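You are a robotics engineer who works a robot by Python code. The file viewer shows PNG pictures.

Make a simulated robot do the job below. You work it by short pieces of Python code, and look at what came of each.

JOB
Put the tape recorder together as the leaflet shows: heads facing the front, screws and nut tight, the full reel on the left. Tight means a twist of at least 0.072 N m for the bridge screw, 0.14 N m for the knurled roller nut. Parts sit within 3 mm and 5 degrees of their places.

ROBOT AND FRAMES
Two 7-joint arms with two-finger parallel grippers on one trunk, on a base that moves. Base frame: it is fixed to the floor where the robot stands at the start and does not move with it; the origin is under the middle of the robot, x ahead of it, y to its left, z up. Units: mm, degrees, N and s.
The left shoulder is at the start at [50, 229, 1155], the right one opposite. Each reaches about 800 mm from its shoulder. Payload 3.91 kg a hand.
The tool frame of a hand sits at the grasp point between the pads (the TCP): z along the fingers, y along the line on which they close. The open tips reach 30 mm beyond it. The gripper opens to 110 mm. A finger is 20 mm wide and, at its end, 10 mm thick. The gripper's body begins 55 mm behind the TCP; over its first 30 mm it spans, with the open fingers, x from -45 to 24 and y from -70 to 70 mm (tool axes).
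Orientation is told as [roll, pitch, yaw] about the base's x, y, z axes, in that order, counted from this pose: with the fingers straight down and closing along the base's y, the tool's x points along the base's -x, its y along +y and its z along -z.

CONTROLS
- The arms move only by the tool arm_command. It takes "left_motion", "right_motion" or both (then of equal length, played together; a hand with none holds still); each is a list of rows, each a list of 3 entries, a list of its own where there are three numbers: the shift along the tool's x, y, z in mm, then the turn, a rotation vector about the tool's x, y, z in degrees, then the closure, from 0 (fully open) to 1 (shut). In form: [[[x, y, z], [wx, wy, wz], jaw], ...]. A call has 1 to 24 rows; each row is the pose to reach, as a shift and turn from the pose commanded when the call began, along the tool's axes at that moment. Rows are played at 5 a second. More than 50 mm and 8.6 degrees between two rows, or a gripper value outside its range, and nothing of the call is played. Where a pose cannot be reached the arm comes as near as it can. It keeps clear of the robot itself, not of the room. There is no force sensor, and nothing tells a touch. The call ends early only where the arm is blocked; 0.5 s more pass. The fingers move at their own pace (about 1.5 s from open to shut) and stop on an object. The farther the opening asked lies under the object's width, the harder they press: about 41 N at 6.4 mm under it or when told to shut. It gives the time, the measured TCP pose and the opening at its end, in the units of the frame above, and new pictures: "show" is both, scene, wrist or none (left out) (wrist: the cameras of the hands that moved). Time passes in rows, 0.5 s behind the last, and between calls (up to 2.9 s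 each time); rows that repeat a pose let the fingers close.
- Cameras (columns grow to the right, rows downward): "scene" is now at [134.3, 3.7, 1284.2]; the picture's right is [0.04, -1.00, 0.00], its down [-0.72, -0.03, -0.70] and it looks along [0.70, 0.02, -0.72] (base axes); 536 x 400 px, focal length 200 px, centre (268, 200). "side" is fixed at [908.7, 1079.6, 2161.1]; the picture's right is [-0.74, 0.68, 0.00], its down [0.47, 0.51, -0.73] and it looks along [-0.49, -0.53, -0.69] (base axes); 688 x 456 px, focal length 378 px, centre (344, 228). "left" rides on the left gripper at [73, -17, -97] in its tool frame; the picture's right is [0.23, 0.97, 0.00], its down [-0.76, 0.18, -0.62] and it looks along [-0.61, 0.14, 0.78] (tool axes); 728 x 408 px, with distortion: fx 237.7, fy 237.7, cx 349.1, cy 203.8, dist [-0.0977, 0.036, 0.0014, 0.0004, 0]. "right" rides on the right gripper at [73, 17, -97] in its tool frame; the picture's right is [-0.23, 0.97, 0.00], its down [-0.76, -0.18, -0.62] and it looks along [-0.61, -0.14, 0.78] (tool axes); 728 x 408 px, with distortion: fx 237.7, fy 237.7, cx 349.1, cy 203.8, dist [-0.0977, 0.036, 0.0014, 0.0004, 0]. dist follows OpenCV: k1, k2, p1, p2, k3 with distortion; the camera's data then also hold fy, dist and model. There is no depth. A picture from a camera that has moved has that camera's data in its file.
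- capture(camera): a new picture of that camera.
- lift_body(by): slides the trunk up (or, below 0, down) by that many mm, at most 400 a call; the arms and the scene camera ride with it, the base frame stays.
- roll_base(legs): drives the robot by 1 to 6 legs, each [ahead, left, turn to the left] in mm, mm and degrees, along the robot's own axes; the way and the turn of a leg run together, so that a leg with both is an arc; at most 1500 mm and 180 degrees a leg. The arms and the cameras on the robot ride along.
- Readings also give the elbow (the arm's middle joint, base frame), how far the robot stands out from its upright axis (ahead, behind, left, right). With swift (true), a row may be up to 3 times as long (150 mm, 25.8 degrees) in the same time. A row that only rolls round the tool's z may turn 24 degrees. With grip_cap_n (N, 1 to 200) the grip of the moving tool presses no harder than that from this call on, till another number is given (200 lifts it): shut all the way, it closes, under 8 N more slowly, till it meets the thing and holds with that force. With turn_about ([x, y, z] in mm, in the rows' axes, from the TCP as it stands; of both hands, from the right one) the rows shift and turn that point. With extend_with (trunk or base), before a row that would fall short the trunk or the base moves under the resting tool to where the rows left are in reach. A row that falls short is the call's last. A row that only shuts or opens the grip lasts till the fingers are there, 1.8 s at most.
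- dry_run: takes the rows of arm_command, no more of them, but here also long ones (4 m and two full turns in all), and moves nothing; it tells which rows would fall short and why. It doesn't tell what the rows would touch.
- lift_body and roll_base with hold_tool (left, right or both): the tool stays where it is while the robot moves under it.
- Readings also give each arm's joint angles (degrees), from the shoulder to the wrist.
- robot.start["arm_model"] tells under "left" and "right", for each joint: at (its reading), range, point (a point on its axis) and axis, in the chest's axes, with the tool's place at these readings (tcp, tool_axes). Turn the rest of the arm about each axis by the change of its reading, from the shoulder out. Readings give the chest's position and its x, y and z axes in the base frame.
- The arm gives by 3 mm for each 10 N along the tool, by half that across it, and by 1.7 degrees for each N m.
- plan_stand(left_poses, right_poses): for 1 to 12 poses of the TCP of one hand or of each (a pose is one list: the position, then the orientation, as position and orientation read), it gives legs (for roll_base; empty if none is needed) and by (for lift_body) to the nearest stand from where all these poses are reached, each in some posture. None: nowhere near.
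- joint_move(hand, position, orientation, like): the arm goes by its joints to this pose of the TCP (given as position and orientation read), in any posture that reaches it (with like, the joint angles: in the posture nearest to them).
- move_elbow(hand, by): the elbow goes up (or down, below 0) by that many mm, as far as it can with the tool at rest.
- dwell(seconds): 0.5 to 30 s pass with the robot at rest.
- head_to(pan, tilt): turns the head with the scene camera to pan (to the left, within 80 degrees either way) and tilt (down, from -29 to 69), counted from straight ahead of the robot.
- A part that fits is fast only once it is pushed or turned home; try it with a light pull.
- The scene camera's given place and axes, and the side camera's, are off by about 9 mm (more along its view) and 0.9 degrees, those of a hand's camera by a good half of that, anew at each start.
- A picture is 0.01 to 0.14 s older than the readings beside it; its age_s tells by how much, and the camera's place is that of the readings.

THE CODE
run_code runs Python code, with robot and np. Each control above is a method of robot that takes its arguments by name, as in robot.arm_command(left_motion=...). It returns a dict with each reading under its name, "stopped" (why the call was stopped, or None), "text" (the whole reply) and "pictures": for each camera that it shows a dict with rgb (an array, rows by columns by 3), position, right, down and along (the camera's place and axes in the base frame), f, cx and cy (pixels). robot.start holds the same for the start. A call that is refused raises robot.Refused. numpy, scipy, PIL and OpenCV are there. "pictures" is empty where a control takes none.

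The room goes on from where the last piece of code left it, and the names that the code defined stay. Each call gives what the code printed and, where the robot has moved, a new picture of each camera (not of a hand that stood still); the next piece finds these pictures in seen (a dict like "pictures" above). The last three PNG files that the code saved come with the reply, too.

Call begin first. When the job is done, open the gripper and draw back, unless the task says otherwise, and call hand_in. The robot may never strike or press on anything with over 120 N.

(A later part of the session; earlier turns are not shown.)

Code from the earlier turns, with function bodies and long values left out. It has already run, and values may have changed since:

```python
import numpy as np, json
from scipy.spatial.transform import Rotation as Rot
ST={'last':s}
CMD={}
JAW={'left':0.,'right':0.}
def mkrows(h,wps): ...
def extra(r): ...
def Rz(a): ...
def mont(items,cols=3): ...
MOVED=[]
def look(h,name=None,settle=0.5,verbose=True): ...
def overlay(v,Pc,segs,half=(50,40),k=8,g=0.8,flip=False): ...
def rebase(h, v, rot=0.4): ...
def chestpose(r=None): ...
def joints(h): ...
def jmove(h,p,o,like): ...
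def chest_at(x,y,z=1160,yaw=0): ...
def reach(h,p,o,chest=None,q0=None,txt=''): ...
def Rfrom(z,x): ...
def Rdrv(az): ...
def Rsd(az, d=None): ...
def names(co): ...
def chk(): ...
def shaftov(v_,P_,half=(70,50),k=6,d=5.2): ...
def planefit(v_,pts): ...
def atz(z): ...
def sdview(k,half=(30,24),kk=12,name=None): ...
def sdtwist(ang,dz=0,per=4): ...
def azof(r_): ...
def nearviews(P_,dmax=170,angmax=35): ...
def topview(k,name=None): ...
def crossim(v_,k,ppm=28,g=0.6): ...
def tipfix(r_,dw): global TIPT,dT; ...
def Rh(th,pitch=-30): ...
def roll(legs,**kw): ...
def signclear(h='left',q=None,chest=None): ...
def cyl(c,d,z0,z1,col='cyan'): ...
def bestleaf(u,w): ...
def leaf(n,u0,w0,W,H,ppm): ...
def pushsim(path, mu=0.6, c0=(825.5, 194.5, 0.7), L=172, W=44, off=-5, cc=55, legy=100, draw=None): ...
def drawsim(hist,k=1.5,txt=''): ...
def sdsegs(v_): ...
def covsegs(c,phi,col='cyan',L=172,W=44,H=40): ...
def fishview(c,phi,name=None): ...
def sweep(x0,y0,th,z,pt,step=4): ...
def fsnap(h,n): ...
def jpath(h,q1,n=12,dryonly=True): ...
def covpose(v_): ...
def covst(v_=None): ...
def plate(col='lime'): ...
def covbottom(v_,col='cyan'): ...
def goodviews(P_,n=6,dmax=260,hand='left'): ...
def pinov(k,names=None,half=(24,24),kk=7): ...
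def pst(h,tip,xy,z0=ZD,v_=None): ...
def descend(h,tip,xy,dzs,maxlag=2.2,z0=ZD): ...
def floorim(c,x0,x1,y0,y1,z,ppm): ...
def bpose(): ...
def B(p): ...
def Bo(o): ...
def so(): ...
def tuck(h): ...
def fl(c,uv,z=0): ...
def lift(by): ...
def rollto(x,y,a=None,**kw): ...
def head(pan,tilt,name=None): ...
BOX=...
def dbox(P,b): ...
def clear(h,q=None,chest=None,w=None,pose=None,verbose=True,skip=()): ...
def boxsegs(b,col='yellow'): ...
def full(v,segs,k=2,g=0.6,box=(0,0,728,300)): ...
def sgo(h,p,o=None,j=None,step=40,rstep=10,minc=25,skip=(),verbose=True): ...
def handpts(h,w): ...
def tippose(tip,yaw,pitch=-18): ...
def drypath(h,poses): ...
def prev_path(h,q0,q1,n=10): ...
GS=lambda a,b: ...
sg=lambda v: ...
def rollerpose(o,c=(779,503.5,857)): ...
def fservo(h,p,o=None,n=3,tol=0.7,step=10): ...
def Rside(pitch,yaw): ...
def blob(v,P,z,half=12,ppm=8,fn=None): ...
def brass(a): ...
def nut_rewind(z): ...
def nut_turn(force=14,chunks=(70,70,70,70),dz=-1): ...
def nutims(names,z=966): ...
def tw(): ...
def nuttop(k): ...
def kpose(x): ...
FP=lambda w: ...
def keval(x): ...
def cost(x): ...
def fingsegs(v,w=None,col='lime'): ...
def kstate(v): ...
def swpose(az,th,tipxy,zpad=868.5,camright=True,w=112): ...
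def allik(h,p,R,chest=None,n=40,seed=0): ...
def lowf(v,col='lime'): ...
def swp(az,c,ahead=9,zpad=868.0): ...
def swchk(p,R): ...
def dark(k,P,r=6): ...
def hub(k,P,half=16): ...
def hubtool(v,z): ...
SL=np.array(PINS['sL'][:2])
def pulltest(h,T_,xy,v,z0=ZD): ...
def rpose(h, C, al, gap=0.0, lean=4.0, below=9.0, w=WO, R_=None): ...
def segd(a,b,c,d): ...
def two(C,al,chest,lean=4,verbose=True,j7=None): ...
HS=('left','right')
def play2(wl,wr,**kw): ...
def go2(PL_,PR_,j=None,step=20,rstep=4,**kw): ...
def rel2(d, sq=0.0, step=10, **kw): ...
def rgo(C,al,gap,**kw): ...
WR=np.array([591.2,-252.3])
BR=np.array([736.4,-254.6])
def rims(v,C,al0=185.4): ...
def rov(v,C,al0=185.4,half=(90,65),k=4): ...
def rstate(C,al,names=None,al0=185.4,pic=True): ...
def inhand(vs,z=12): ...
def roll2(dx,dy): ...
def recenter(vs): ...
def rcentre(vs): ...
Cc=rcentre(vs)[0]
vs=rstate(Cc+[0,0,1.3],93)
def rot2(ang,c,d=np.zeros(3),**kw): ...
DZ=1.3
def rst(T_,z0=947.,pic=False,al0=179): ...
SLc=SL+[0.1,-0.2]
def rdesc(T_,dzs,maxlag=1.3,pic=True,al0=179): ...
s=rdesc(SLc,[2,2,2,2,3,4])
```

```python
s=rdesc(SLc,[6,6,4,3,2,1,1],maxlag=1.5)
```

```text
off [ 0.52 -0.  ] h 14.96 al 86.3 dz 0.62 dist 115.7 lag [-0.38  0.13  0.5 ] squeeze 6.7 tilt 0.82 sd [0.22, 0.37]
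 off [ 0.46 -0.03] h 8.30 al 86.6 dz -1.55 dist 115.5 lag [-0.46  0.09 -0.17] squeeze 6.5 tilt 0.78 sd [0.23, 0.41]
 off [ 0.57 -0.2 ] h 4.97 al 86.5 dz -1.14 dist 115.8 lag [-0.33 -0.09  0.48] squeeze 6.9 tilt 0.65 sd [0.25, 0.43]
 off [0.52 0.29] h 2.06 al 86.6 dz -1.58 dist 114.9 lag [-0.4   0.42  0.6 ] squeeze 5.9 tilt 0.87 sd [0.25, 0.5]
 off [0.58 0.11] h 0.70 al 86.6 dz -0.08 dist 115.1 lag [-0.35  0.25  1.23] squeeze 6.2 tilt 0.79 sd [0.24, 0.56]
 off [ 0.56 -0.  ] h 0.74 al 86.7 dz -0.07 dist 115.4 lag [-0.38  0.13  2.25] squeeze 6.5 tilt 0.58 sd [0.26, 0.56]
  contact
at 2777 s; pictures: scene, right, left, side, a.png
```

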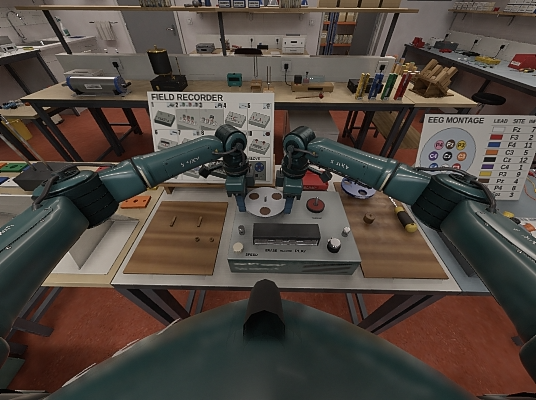

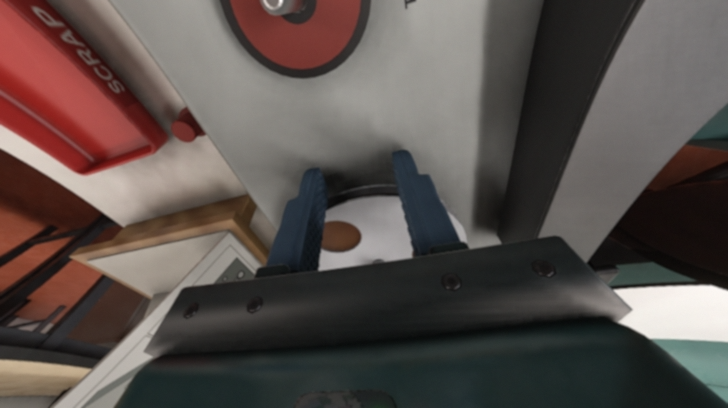

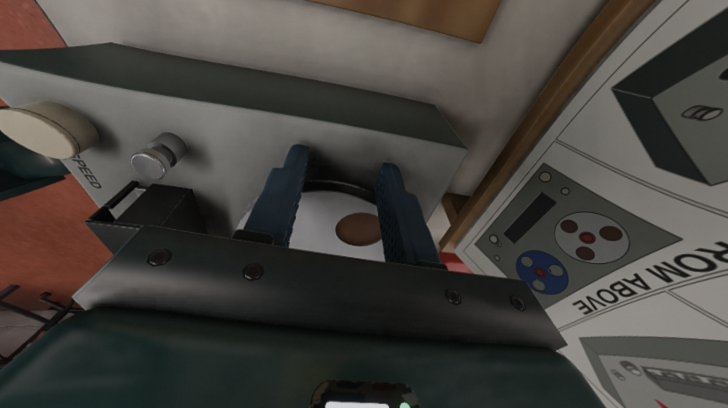

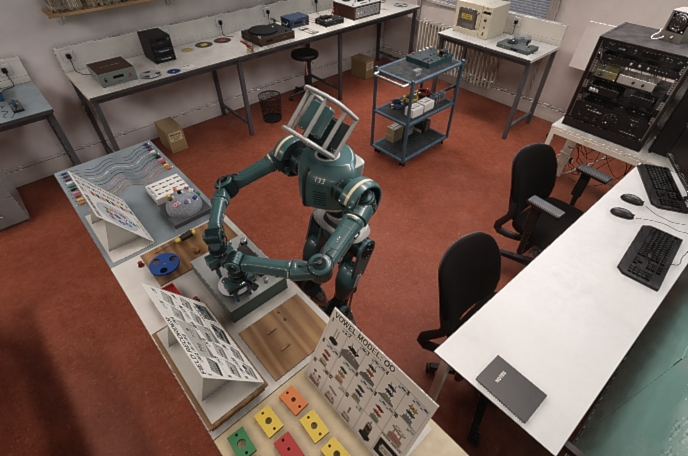

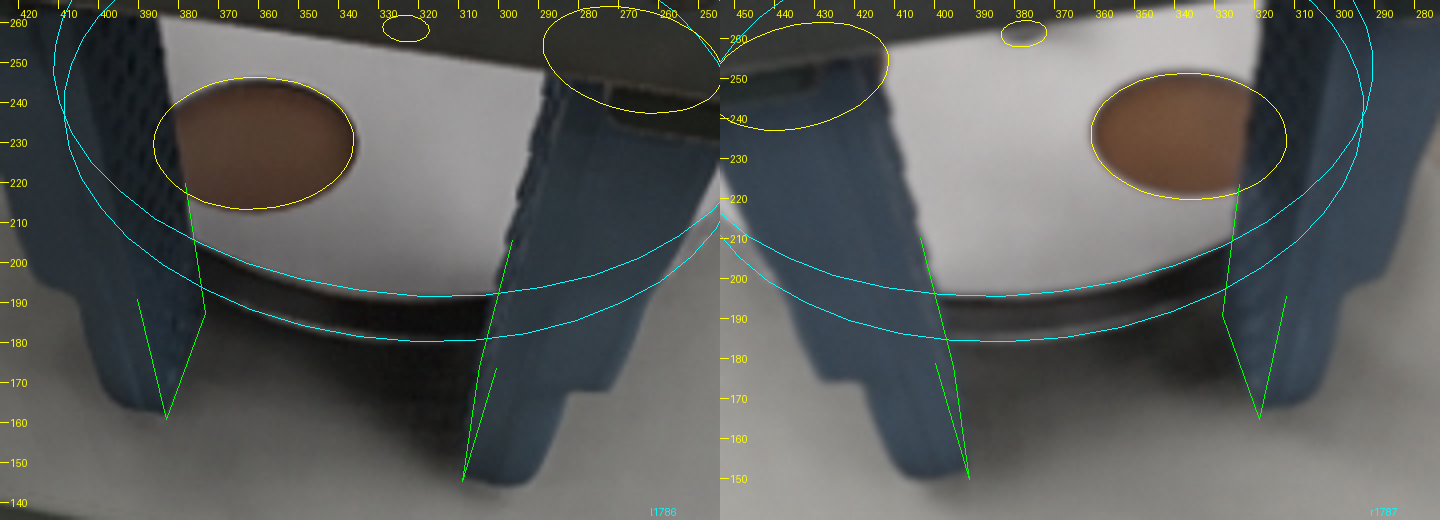

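```python
rel2(np.array([0,0,-1.]),step=1.5); s=rst(SLc)
rel2(np.array([0,0,3.]),step=1.5); s=rst(SLc)
rel2(np.array([0,0,1.]),step=1.5); s=rst(SLc)
rel2(np.array([0,0,-2.]),step=1.5); s=rst(SLc)
rel2(np.zeros(3),sq=-3,step=1); rel2(np.array([0,0,1.]),sq=-5,step=2)
rel2(np.array([0,0,60.]),sq=-2,step=10)
vs=[look(h,f'wd{i}') for i,h in enumerate(HS)]
mont([overlay(v,[*SL,957],rims(v,[*SL,947.3],179),half=(95,70),k=4,g=0.8,flip=True) for v in vs],2).save('a.png')
```

```text
off [0.5  0.08] h 0.85 al 86.5 dz -0.33 dist 115.3 lag [-0.43  0.2   3.36] squeeze 6.4 tilt 0.58 sd [0.24, 0.52]
 off [0.61 0.01] h 0.81 al 86.7 dz -0.51 dist 115.4 lag [-0.31  0.15  0.34] squeeze 6.4 tilt 0.81 sd [0.25, 0.58]
 off [0.7  0.33] h 1.67 al 86.6 dz -0.18 dist 114.8 lag [-0.19  0.47  0.21] squeeze 5.8 tilt 0.92 sd [0.25, 0.57]
 off [ 0.64 -0.22] h 0.44 al 86.7 dz 0.17 dist 115.5 lag [-0.3  -0.09  0.97] squeeze 6.5 tilt 0.78 sd [0.24, 0.57]
wd0: 191 feats (116 ok), 1 labels [0.]; tcp [ 589.78  177.78 1028.24] o [  0.18  -4.05 -93.41] d=[-0.04  0.37  0.04  0.07  0.04 -0.04] sd=[0.21 0.12 0.1 ] vs cmd [0.19 1.06 0.74]
wd1: 24 feats (18 ok), 0 labels []; tcp [ 580.55   24.63 1028.68] o [ 0.18 -4.11 86.55] d=[ 0.15 -0.67  0.12 -0.05 -0.03  0.06] sd=[0.22 0.19 0.33] vs cmd [-0.57 -0.63  1.18]
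at 2788 s; pictures: scene, right, left, side, a.png
```

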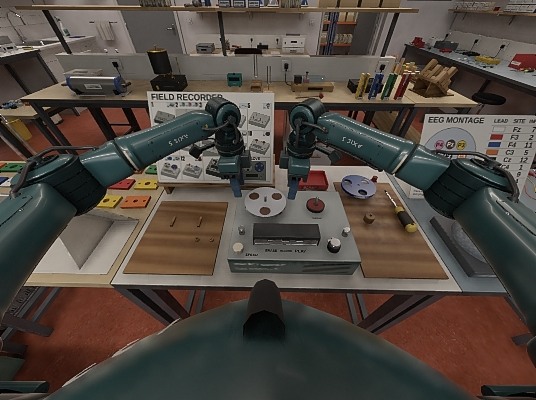

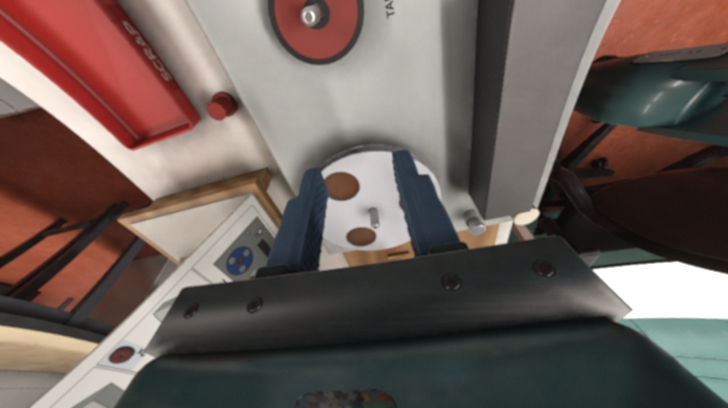

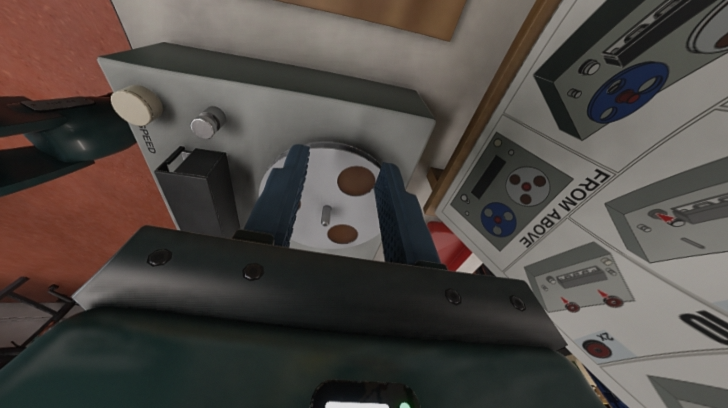

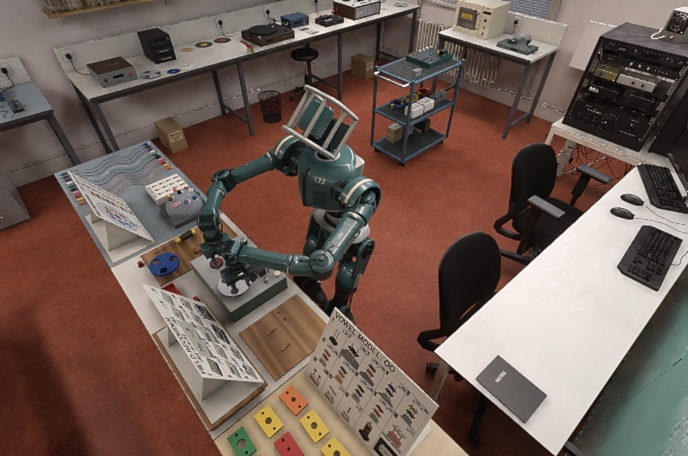

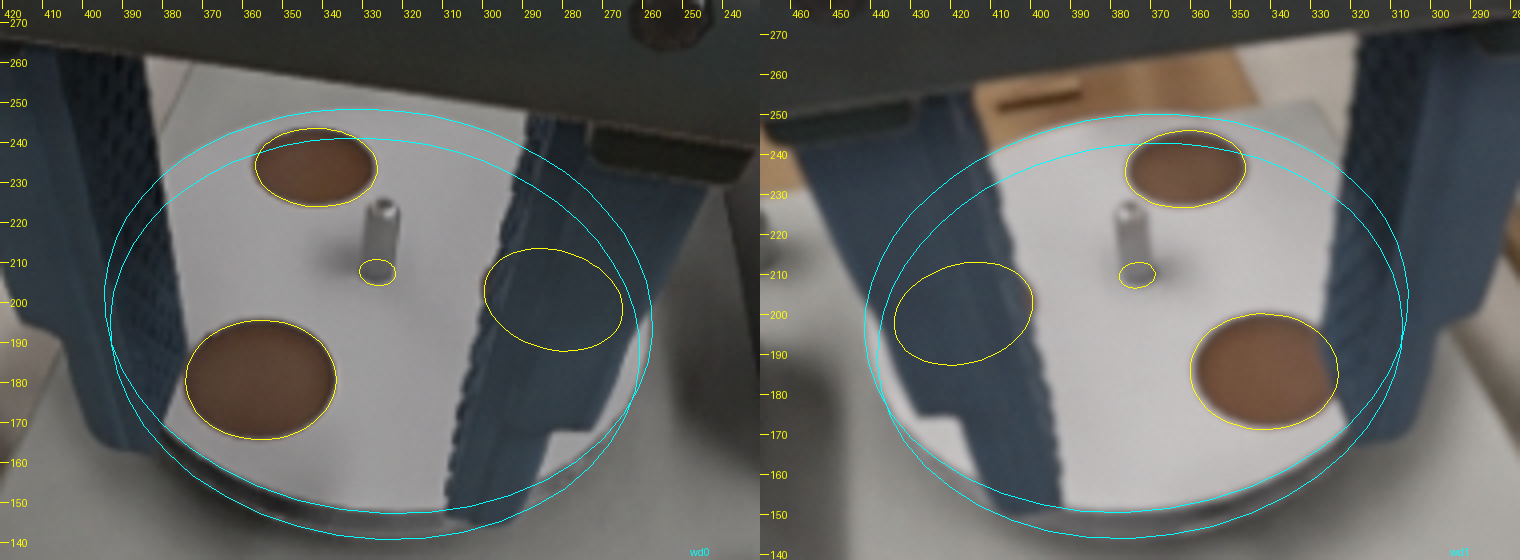

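```python
for h,v in zip(HS,vs): rebase(h,v,rot=0.0)
del BOX['wreel']; BOX['wreelD']=([520,37,933],[648,166,958]); BOX['ped']=([575,-268,850],[607,-236,892]); BOX['ret2']=([795,-372,850],[827,-340,880]); BOX['tray']=([755,-152,850],[872,2,880]); BOX['ret1']=([707,-21,850],[737,9,880])
MOVED.append(([505,22,925],[663,180,965])); MOVED.append(([520,-322,858],[660,-182,900]))
b,_=bpose(); Cn=np.array([b[0]+535,b[1],1015.]); rgo(Cn,91,10,step=10)
d=roll2(0,-254.6-b[1]); b,_=bpose()
d=roll2(135-b[0],-254.6-b[1]); so()
vs=[look(h,verbose=True) for h in HS]
for h,v in zip(HS,vs): rebase(h,v,rot=0.0); clear(h)
```

```text
None [] base moved [   0.  -340.6    0. ] 0.1
stopped in leg 1: the robot was blocked (the scanner: something stands in the base's way); the commanded pose is now the measured one ["stopped in leg 1: the robot was blocked (the scanner: something stands in the base's way); the commanded pose is now the measured one"] base moved [63.2 -9.3  0. ] 0.0
stands out [593.0, 295.0, 395.0, 391.0] base [112.5, -254.9, -0.1] chest [111.4, -255.6, 1231.2]
l1796: 7 feats (2 ok), 0 labels []; tcp [ 644.6  -173.54 1035.04] o [  0.23  -4.17 -88.85] d=[ 0.4  -0.15  0.14 -0.01 -0.04 -0.01] sd=[0.55 0.46 0.67] vs cmd [-1.34 -0.9  -1.21]
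no features
  clear [(75, 'fing', 'deck'), (101, 'fing', 'platSR'), (113, 'fing', 'breel'), (115, 'fing', 'spR'), (123, 'fing', 'ped'), (136, 'cam', 'spR')] elbow [ 454.   69. 1183.]
  clear [(111, 'body', 'eeg2'), (112, 'fing', 'sdrv'), (114, 'fing', 'breel'), (115, 'cam', 'eeg2'), (125, 'fing', 'eeg1'), (127, 'wrist', 'eeg2')] elbow [ 453. -578. 1184.]
at 2797 s; pictures: scene, right, left, side
```

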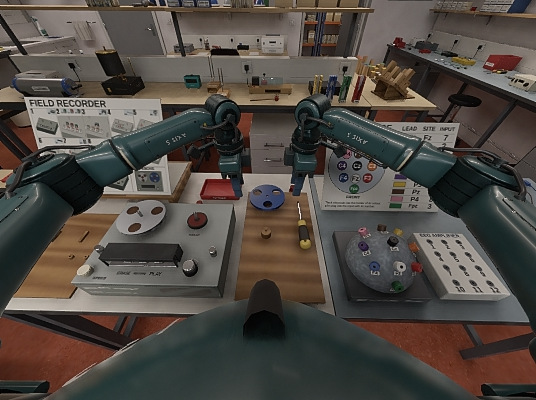

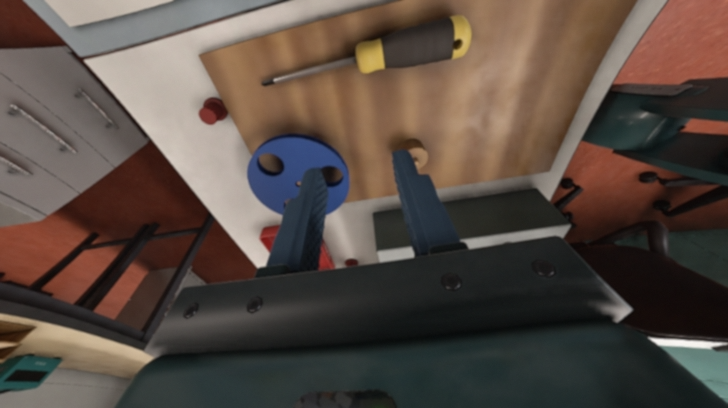

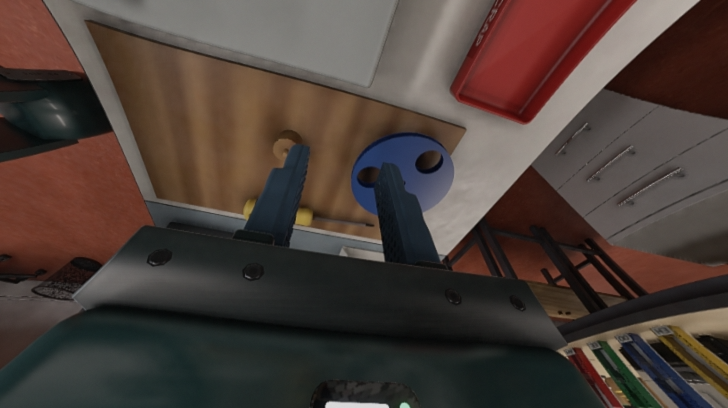

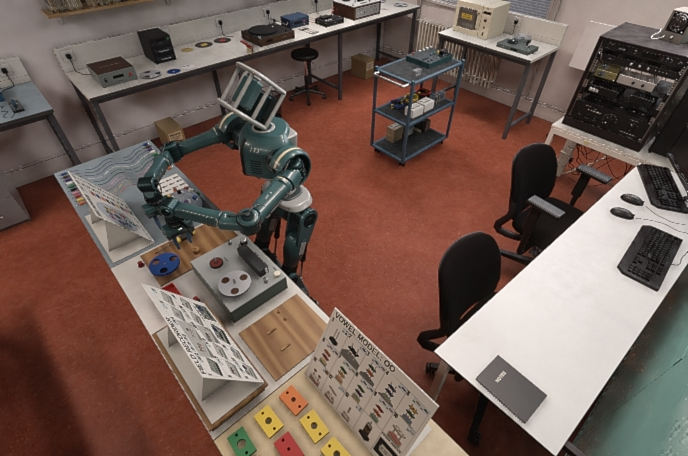

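```python
for cz in (1230,1200,1180):
    two([*BR,881],91.5,chest_at(111.4,-255.6,cz))
two([*BR,881],91.5,chest_at(140,-200,1200))
C=np.array([*BR,882.])
W={h:[(*rpose(h,C+[0,0,dz],91.5,g),JAW[h]) for dz,g in ((125,9),(35,9),(0,5),(0,-5),(25,-5),(125,-5))] for h in HS}
print(robot.dry_run(left_motion=mkrows('left',W['left']),right_motion=mkrows('right',W['right']))['text'])
```

```text
[ 736. -255.  881.] 91.5 L [ 77  -3 -91  22 -91  76 116] 0 R [ 77  -8 -90  11 -90  76 108] 0 d 169
[ 736. -255.  881.] 91.5 L [ 80   1 -91  29 -91  78 120] 0 R [ 80  -2 -91  24 -90  79 114] 0 d 169
[ 736. -255.  881.] 91.5 L [ 81   2 -91  32 -90  80 122] 0 R [ 81   0 -91  28 -90  80 116] 0 d 169
[ 736. -255.  881.] 91.5 L [ 79  -1 -91  38 -93  78 131] 0 R [ 79  16 -91  52 -92  78 124] 0 d 169
every row is in reach
at 2797 s; pictures: scene, side
```

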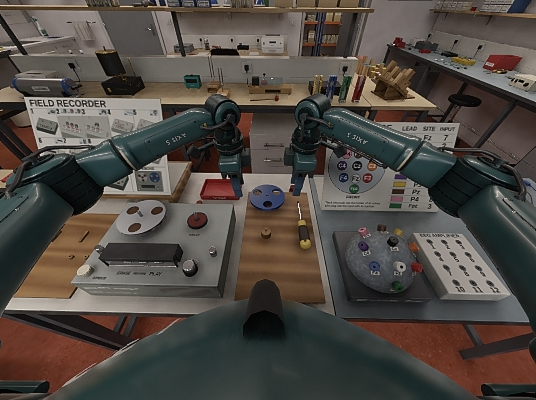

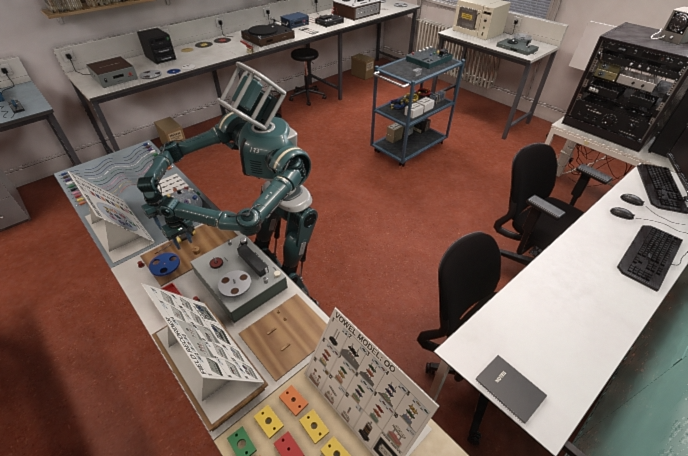

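```python
rgo(C+[0,0,110],91.5,9,step=20)
for h in HS: clear(h)
rgo(C+[0,0,35],91.5,9,step=15)
for h in HS: clear(h); print(joints(h))
vs=rstate(C,91.5,al0=182.8); so()
```

```text
clear [(69, 'fing', 'deck'), (92, 'fing', 'breel'), (103, 'fing', 'tray'), (125, 'fing', 'boardR'), (131, 'fing', 'platSR'), (132, 'fing', 'ours')] elbow [ 470.  -13. 1195.]
  clear [(39, 'cam', 'eeg2'), (71, 'cam', 'eeg3'), (82, 'wrist', 'eeg2'), (89, 'fore', 'eeg3'), (91, 'fing', 'sdrv'), (91, 'fing', 'breel')] elbow [ 470. -484. 1199.]
  clear [(17, 'fing', 'breel'), (31, 'fing', 'tray'), (44, 'fing', 'deck'), (50, 'fing', 'boardR'), (57, 'fing', 'ours'), (59, 'body', 'deck')] elbow [ 465.  -30. 1162.]
[  76.4    3.2  -78.4   33.5 -102.8   82.4  121.1]
  clear [(16, 'fing', 'breel'), (16, 'fing', 'sdrv'), (32, 'cam', 'eeg2'), (38, 'fing', 'ret2'), (47, 'cam', 'eeg1'), (49, 'fing', 'boardR')] elbow [ 464. -466. 1165.]
[  77.     0.   -78.1   27.  -102.6   82.1  114.6]
 left  l1798 gap  9.05 tang -0.01 z 35.76 | lag out  0.05 tang -0.01 z  0.76 | rerr [-0.2  -0.02  0.2 ] open 42.6 sd [0.43 0.59 0.56]
 right r1799 gap  9.56 tang -0.82 z 33.83 | lag out  0.56 tang -0.82 z -1.17 | rerr [ 0.21  0.14 -0.21] open 41.8 sd [0.56 0.64 0.62]
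stands out [684.0, 295.0, 295.0, 295.0] base [112.5, -254.9, -0.1] chest [111.4, -255.6, 1231.2]
at 2802 s; pictures: scene, right, left, side, a.png
```

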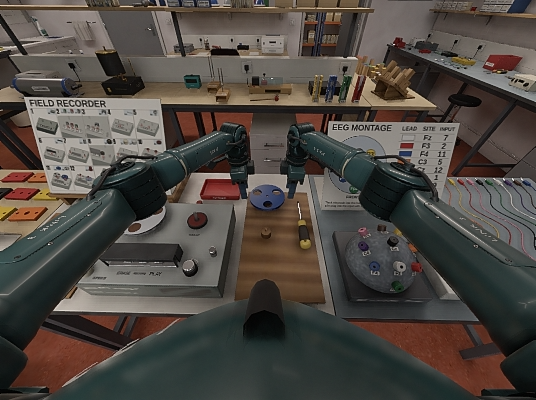

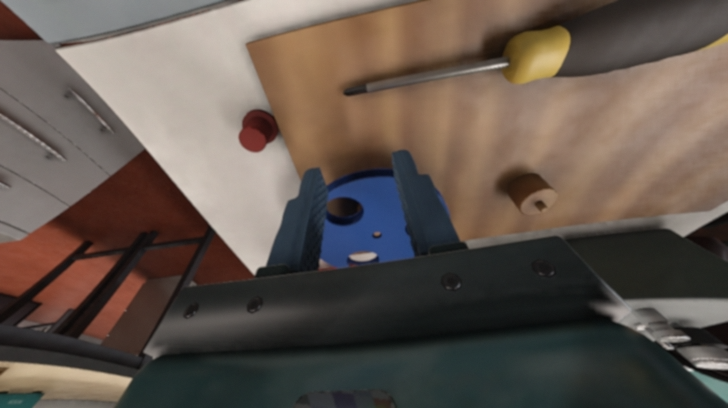

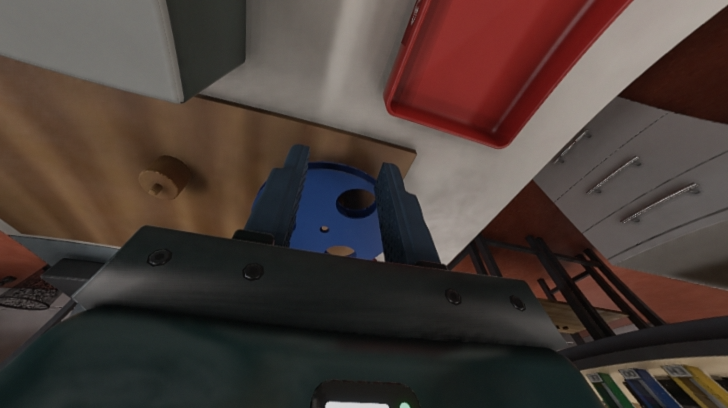

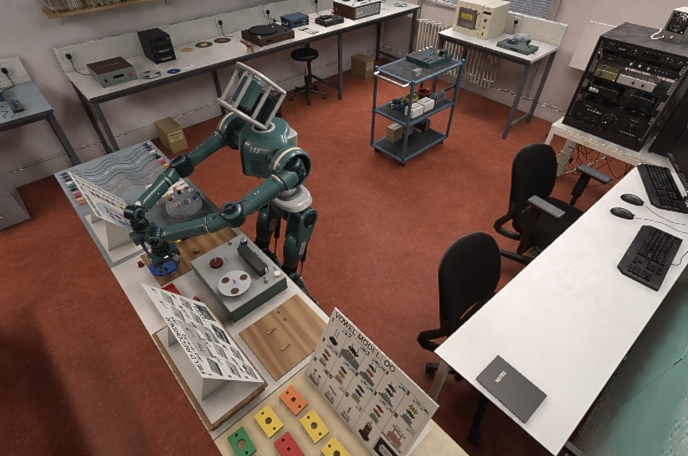

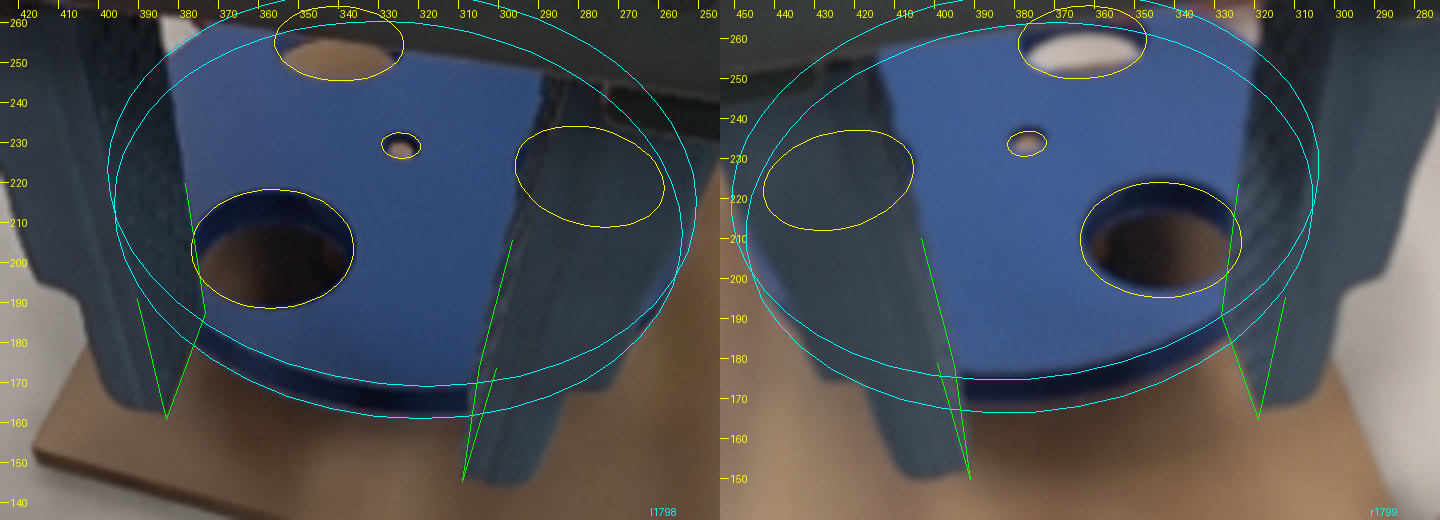

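```python
for h,v in zip(HS,vs): rebase(h,v,rot=0.0)
def lift2(by):
    r=robot.lift_body(by=by); ST['last']=r; print(r['stopped'],extra(r))
    for h in HS: CMD[h][0]=CMD[h][0]+[0,0,by]
lift2(-28); vs=rstate(C,91.5,al0=182.8,pic=False); so()
for h,v in zip(HS,vs): rebase(h,v,rot=0.0)
rgo(C+[0,0,-0.4],91.5,3,step=3); vs=rstate(C,91.5,al0=182.8)
for h in HS: clear(h); print(joints(h))
```

```text
None []
 left  l1800 gap  9.20 tang  0.61 z  7.34 | lag out  0.15 tang  0.61 z -0.41 | rerr [ 0.04  0.01 -0.05] open 42.6 sd [0.7  0.7  0.69]
 right r1801 gap  9.96 tang  0.30 z  5.81 | lag out  0.40 tang  1.12 z -0.03 | rerr [ 0.   -0.01  0.04] open 41.8 sd [1. 1. 1.]
stands out [684.0, 295.0, 295.0, 295.0] base [112.5, -254.9, -0.1] chest [112.8, -254.3, 1205.2]
 left  l1802 gap  3.56 tang -0.14 z  0.37 | lag out  0.56 tang -0.14 z  0.77 | rerr [ 0.13  0.1  -0.14] open 42.6 sd [0.7  0.69 0.69]
 right r1803 gap  3.05 tang  1.19 z -0.08 | lag out  0.05 tang  1.19 z  0.32 | rerr [-0.19 -0.27  0.31] open 41.8 sd [1. 1. 1.]
  clear [(-2, 'fing', 'breel'), (14, 'fing', 'boardR'), (19, 'fing', 'tray'), (22, 'fing', 'ours'), (27, 'body', 'deck'), (48, 'fing', 'deck')] elbow [ 465.  -41. 1133.]
[  75.8    0.9  -78.2   30.  -103.6   81.4  119.7]
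  clear [(-3, 'fing', 'breel'), (13, 'fing', 'boardR'), (15, 'fing', 'sdrv'), (21, 'fing', 'ours'), (25, 'fing', 'ret2'), (39, 'cam', 'eeg1')] elbow [ 464. -457. 1136.]
[  76.3   -1.5  -78.4   25.4 -103.3   80.9  114.1]
at 2806 s; pictures: scene, right, left, side, a.png
```

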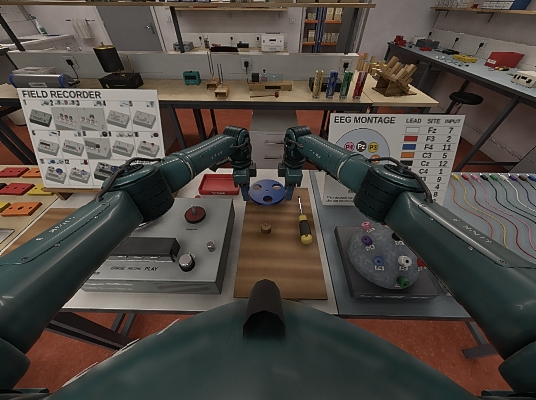

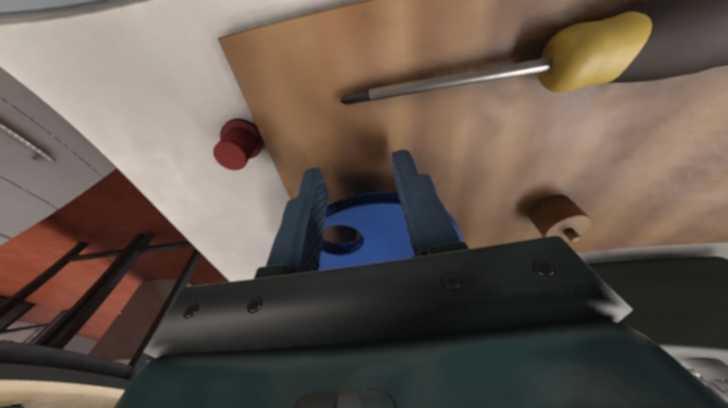

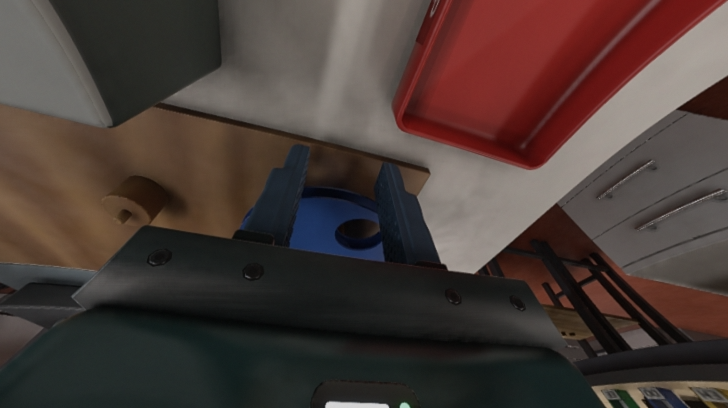

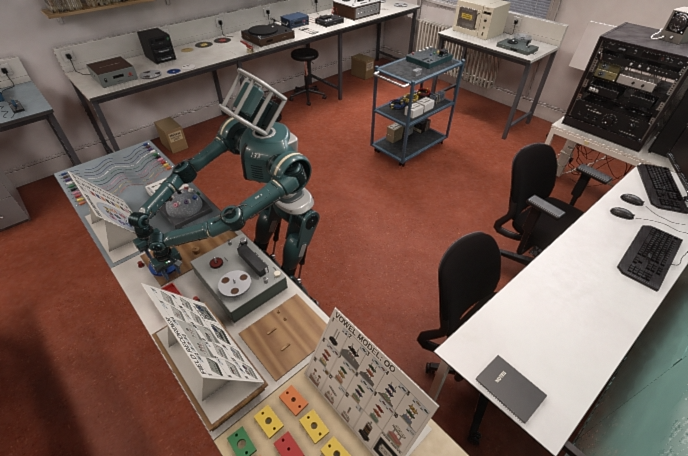

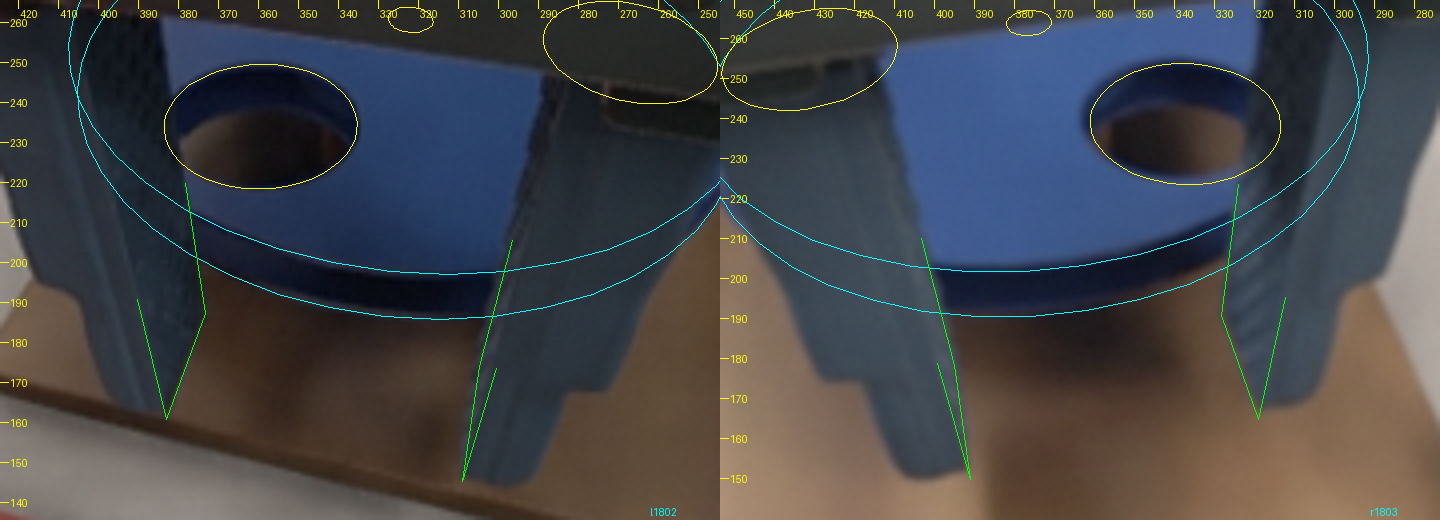

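```python
for s_ in (3,2,2,1):
    rel2(np.zeros(3),sq=s_,step=2); vs=rstate(C,91.5,al0=182.8)
v0=vs
```

```text
left  l1804 gap -0.79 tang -0.36 z -0.04 | lag out -0.79 tang -0.36 z  0.36 | rerr [ 0.18 -0.01 -0.12] open 42.6 sd [0.69 0.69 0.67]
 right r1805 gap -0.86 tang  0.16 z -1.27 | lag out -0.86 tang  0.16 z -0.87 | rerr [-0.25 -0.3   0.29] open 41.8 sd [1. 1. 1.]
 left  l1806 gap -3.13 tang  0.10 z -0.06 | lag out -1.13 tang  0.10 z  0.34 | rerr [ 0.26  0.1  -0.18] open 42.6 sd [0.7  0.69 0.69]
 right r1807 gap -1.57 tang  0.63 z  0.31 | lag out  0.43 tang  0.63 z  0.71 | rerr [-0.35 -0.42  0.2 ] open 42.0 sd [1. 1. 1.]
 left  l1808 gap -3.21 tang -0.04 z -0.35 | lag out  0.79 tang -0.04 z  0.05 | rerr [ 0.4   0.12 -0.04] open 42.4 sd [0.7  0.7  0.69]
 right r1809 gap -2.34 tang -0.71 z  0.64 | lag out  1.66 tang -0.71 z  1.04 | rerr [-0.57 -0.35  0.12] open 42.0 sd [1. 1. 1.]
 left  l1810 gap -2.77 tang -0.40 z -0.91 | lag out  2.23 tang -0.40 z -0.51 | rerr [ 0.62  0.14 -0.09] open 42.4 sd [0.7  0.69 0.69]
 right r1811 gap -2.20 tang -0.59 z -0.07 | lag out  2.80 tang -0.59 z  0.33 | rerr [-0.74 -0.41  0.  ] open 41.7 sd [1. 1. 1.]
at 2813 s; pictures: scene, right, left, side, a.png
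```

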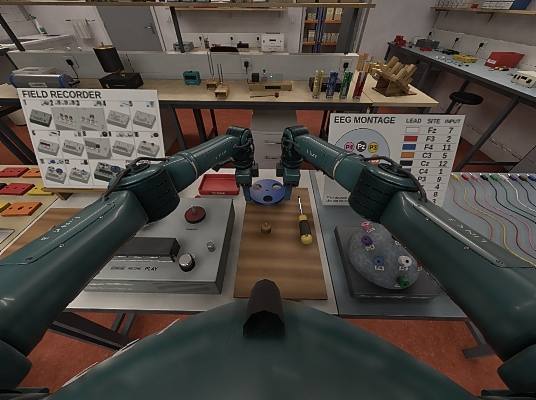

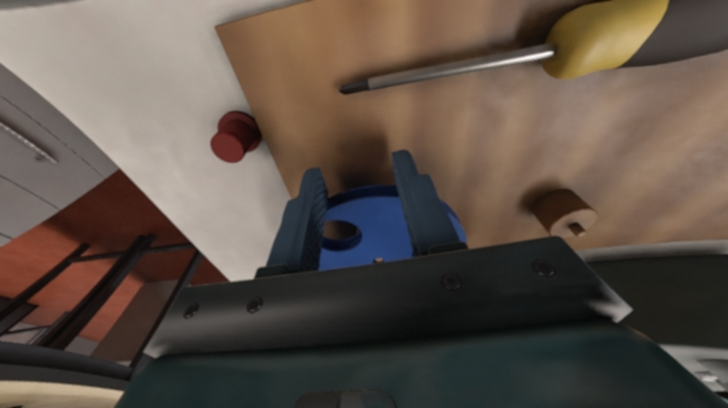

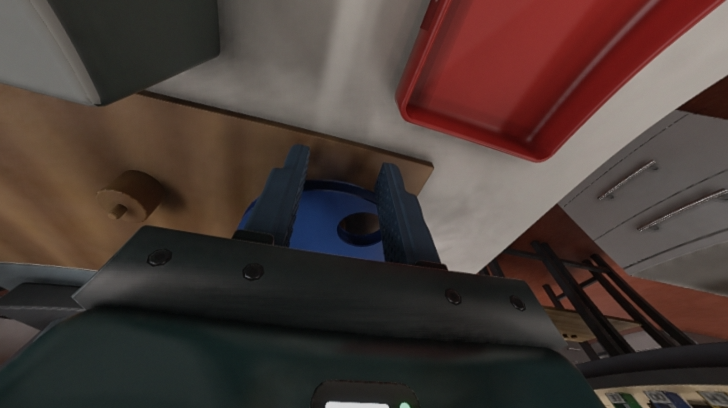

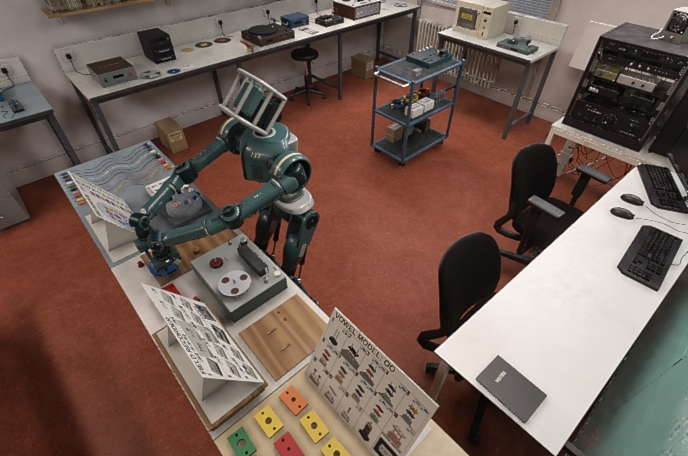

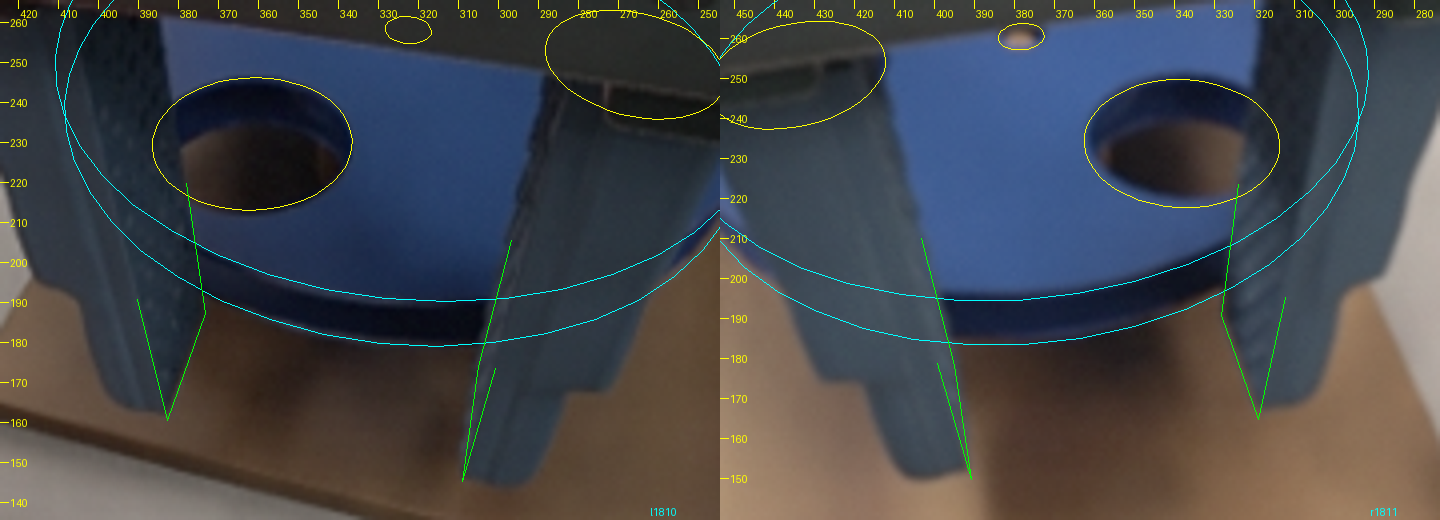

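```python
rel2(np.array([0,0,5.]),step=1.5); vs=rstate(C+[0,0,5],91.5,pic=False)
rel2(np.array([0,0,15.]),step=2); vs=rstate(C+[0,0,20],91.5,al0=182.8)
mont(inhand(v0)+inhand(vs),2).save('b.png')
```

```text
left  l1812 gap -2.37 tang -0.14 z -1.11 | lag out  2.63 tang -0.14 z -0.71 | rerr [ 0.61  0.24 -0.09] open 42.4 sd [0.7  0.7  0.69]
 right r1813 gap -1.67 tang -0.53 z -0.31 | lag out  3.33 tang -0.53 z  0.09 | rerr [-0.72 -0.29  0.11] open 41.7 sd [1. 1. 1.]
 left  l1814 gap -3.27 tang -0.51 z -1.57 | lag out  1.73 tang -0.51 z -1.17 | rerr [ 0.53  0.21 -0.13] open 42.4 sd [0.7  0.69 0.69]
 right r1815 gap -2.44 tang -0.66 z  0.22 | lag out  2.56 tang -0.66 z  0.62 | rerr [-0.67 -0.33  0.08] open 42.1 sd [1. 1. 1.]
at 2818 s; pictures: scene, right, left, side, a.png, b.png
```

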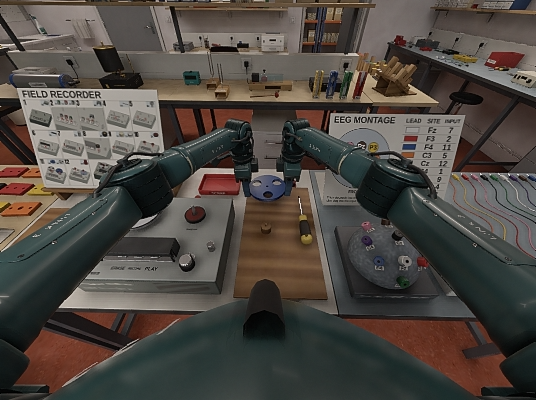

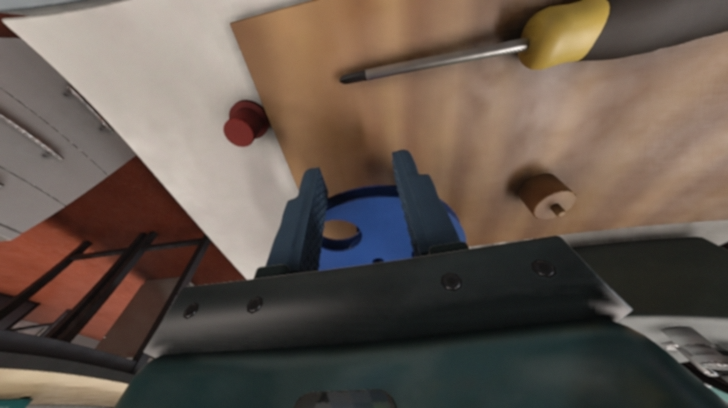

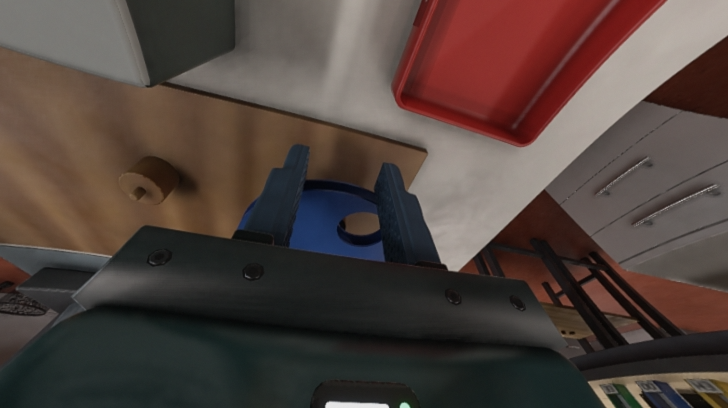

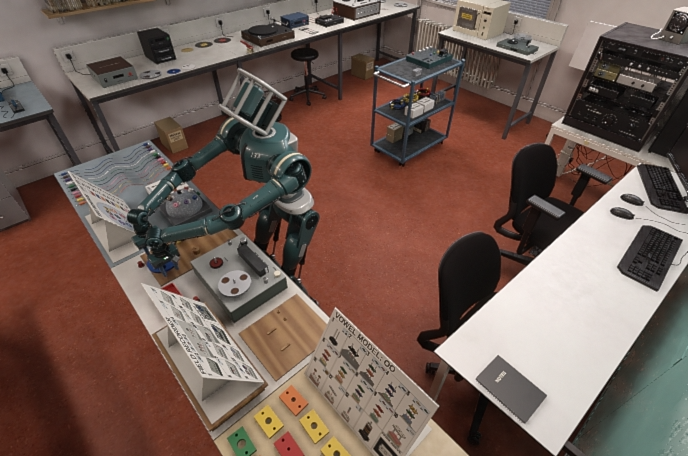

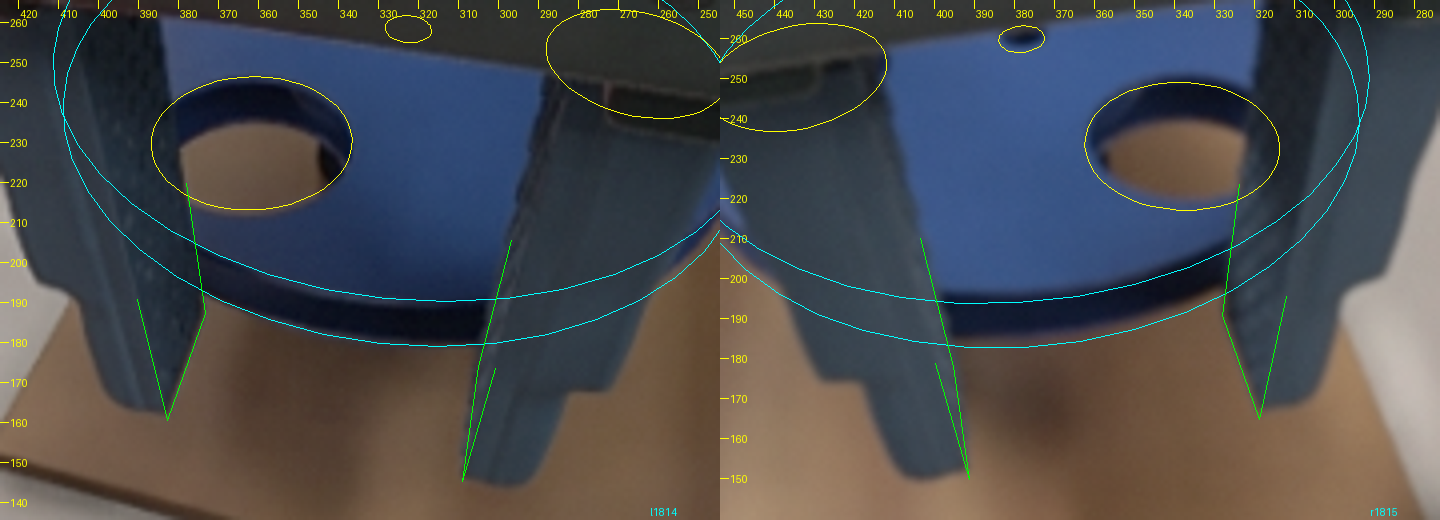

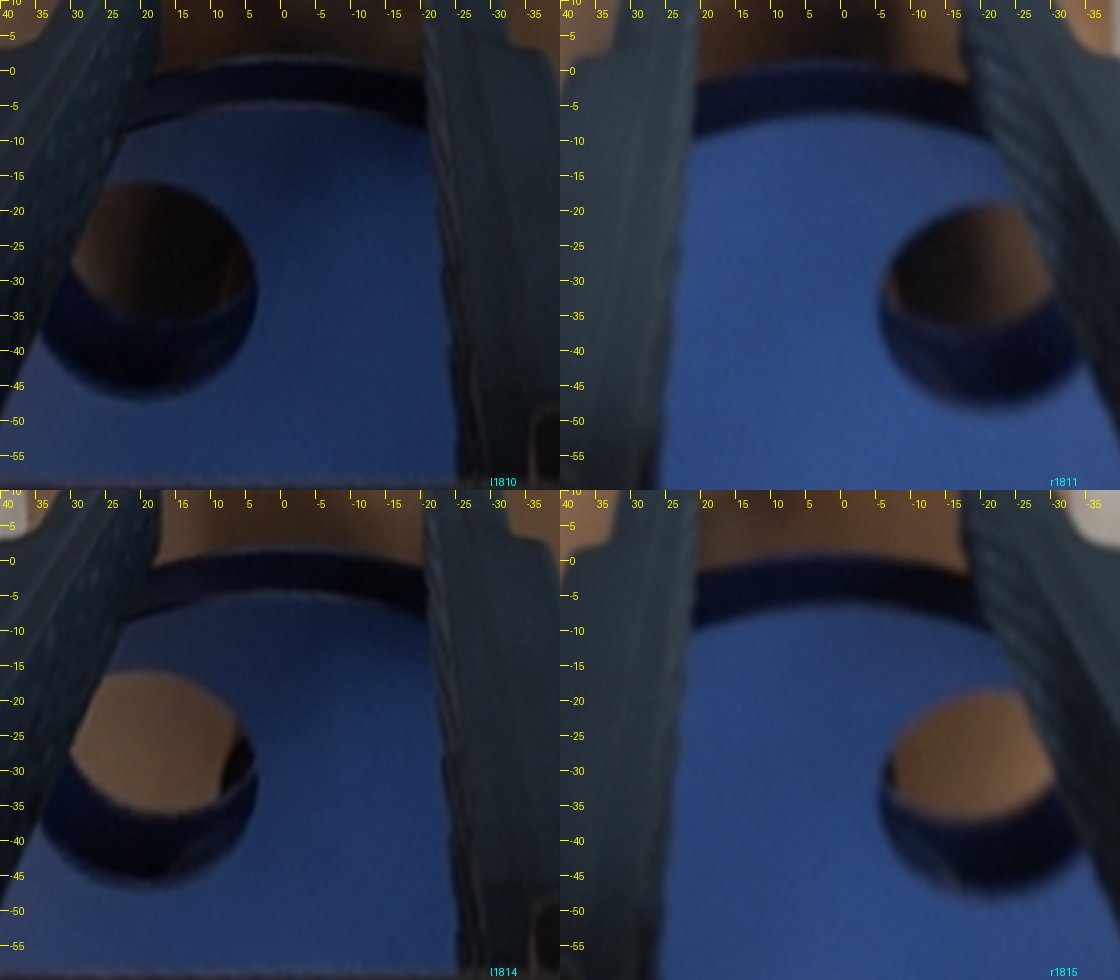

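```python
rel2(np.array([0,0,12.]),sq=0.5,step=4)
rel2(np.array([-75,0,0.]),step=8); s=rst(BR,z0=882)
d=roll2(-80,0); s=rst(WR,z0=882); recenter(s['vs'])
rel2(np.array([0,0,45.]),step=8); s=rst(WR,z0=882)
rel2(np.array([0,0,48.]),step=8); s=rst(WR,z0=882,pic=True,al0=182.8); print(s['c']); so()
```

```text
off [-75.41  -0.63] h 32.38 al 91.7 dz -0.55 dist 115.0 lag [-0.43 -0.62 -0.37] squeeze 5.8 tilt 1.46 sd [0.7, 1.0]
None [] base moved [-80.9   2.2   0. ] 0.0
 off [-11.48  -2.15] h 33.41 al 91.4 dz 0.36 dist 115.7 lag [-0.79 -2.04  0.64] squeeze 6.5 tilt 1.38 sd [0.59, 1.0]
 off [-11.65  -2.38] h 77.22 al 92.3 dz 1.02 dist 115.1 lag [-0.17 -0.21 -1.16] squeeze 5.9 tilt 1.57 sd [0.62, 0.7]
 off [-11.57  -2.  ] h 125.74 al 92.0 dz 0.52 dist 115.2 lag [-0.1   0.16 -0.64] squeeze 5.9 tilt 1.64 sd [0.63, 0.69]
[ 579.63 -254.3  1007.74]
stands out [607.0, 295.0, 373.0, 368.0] base [31.5, -252.7, -0.1] chest [30.9, -253.5, 1206.1]
at 2833 s; pictures: scene, right, left, side, a.png
```

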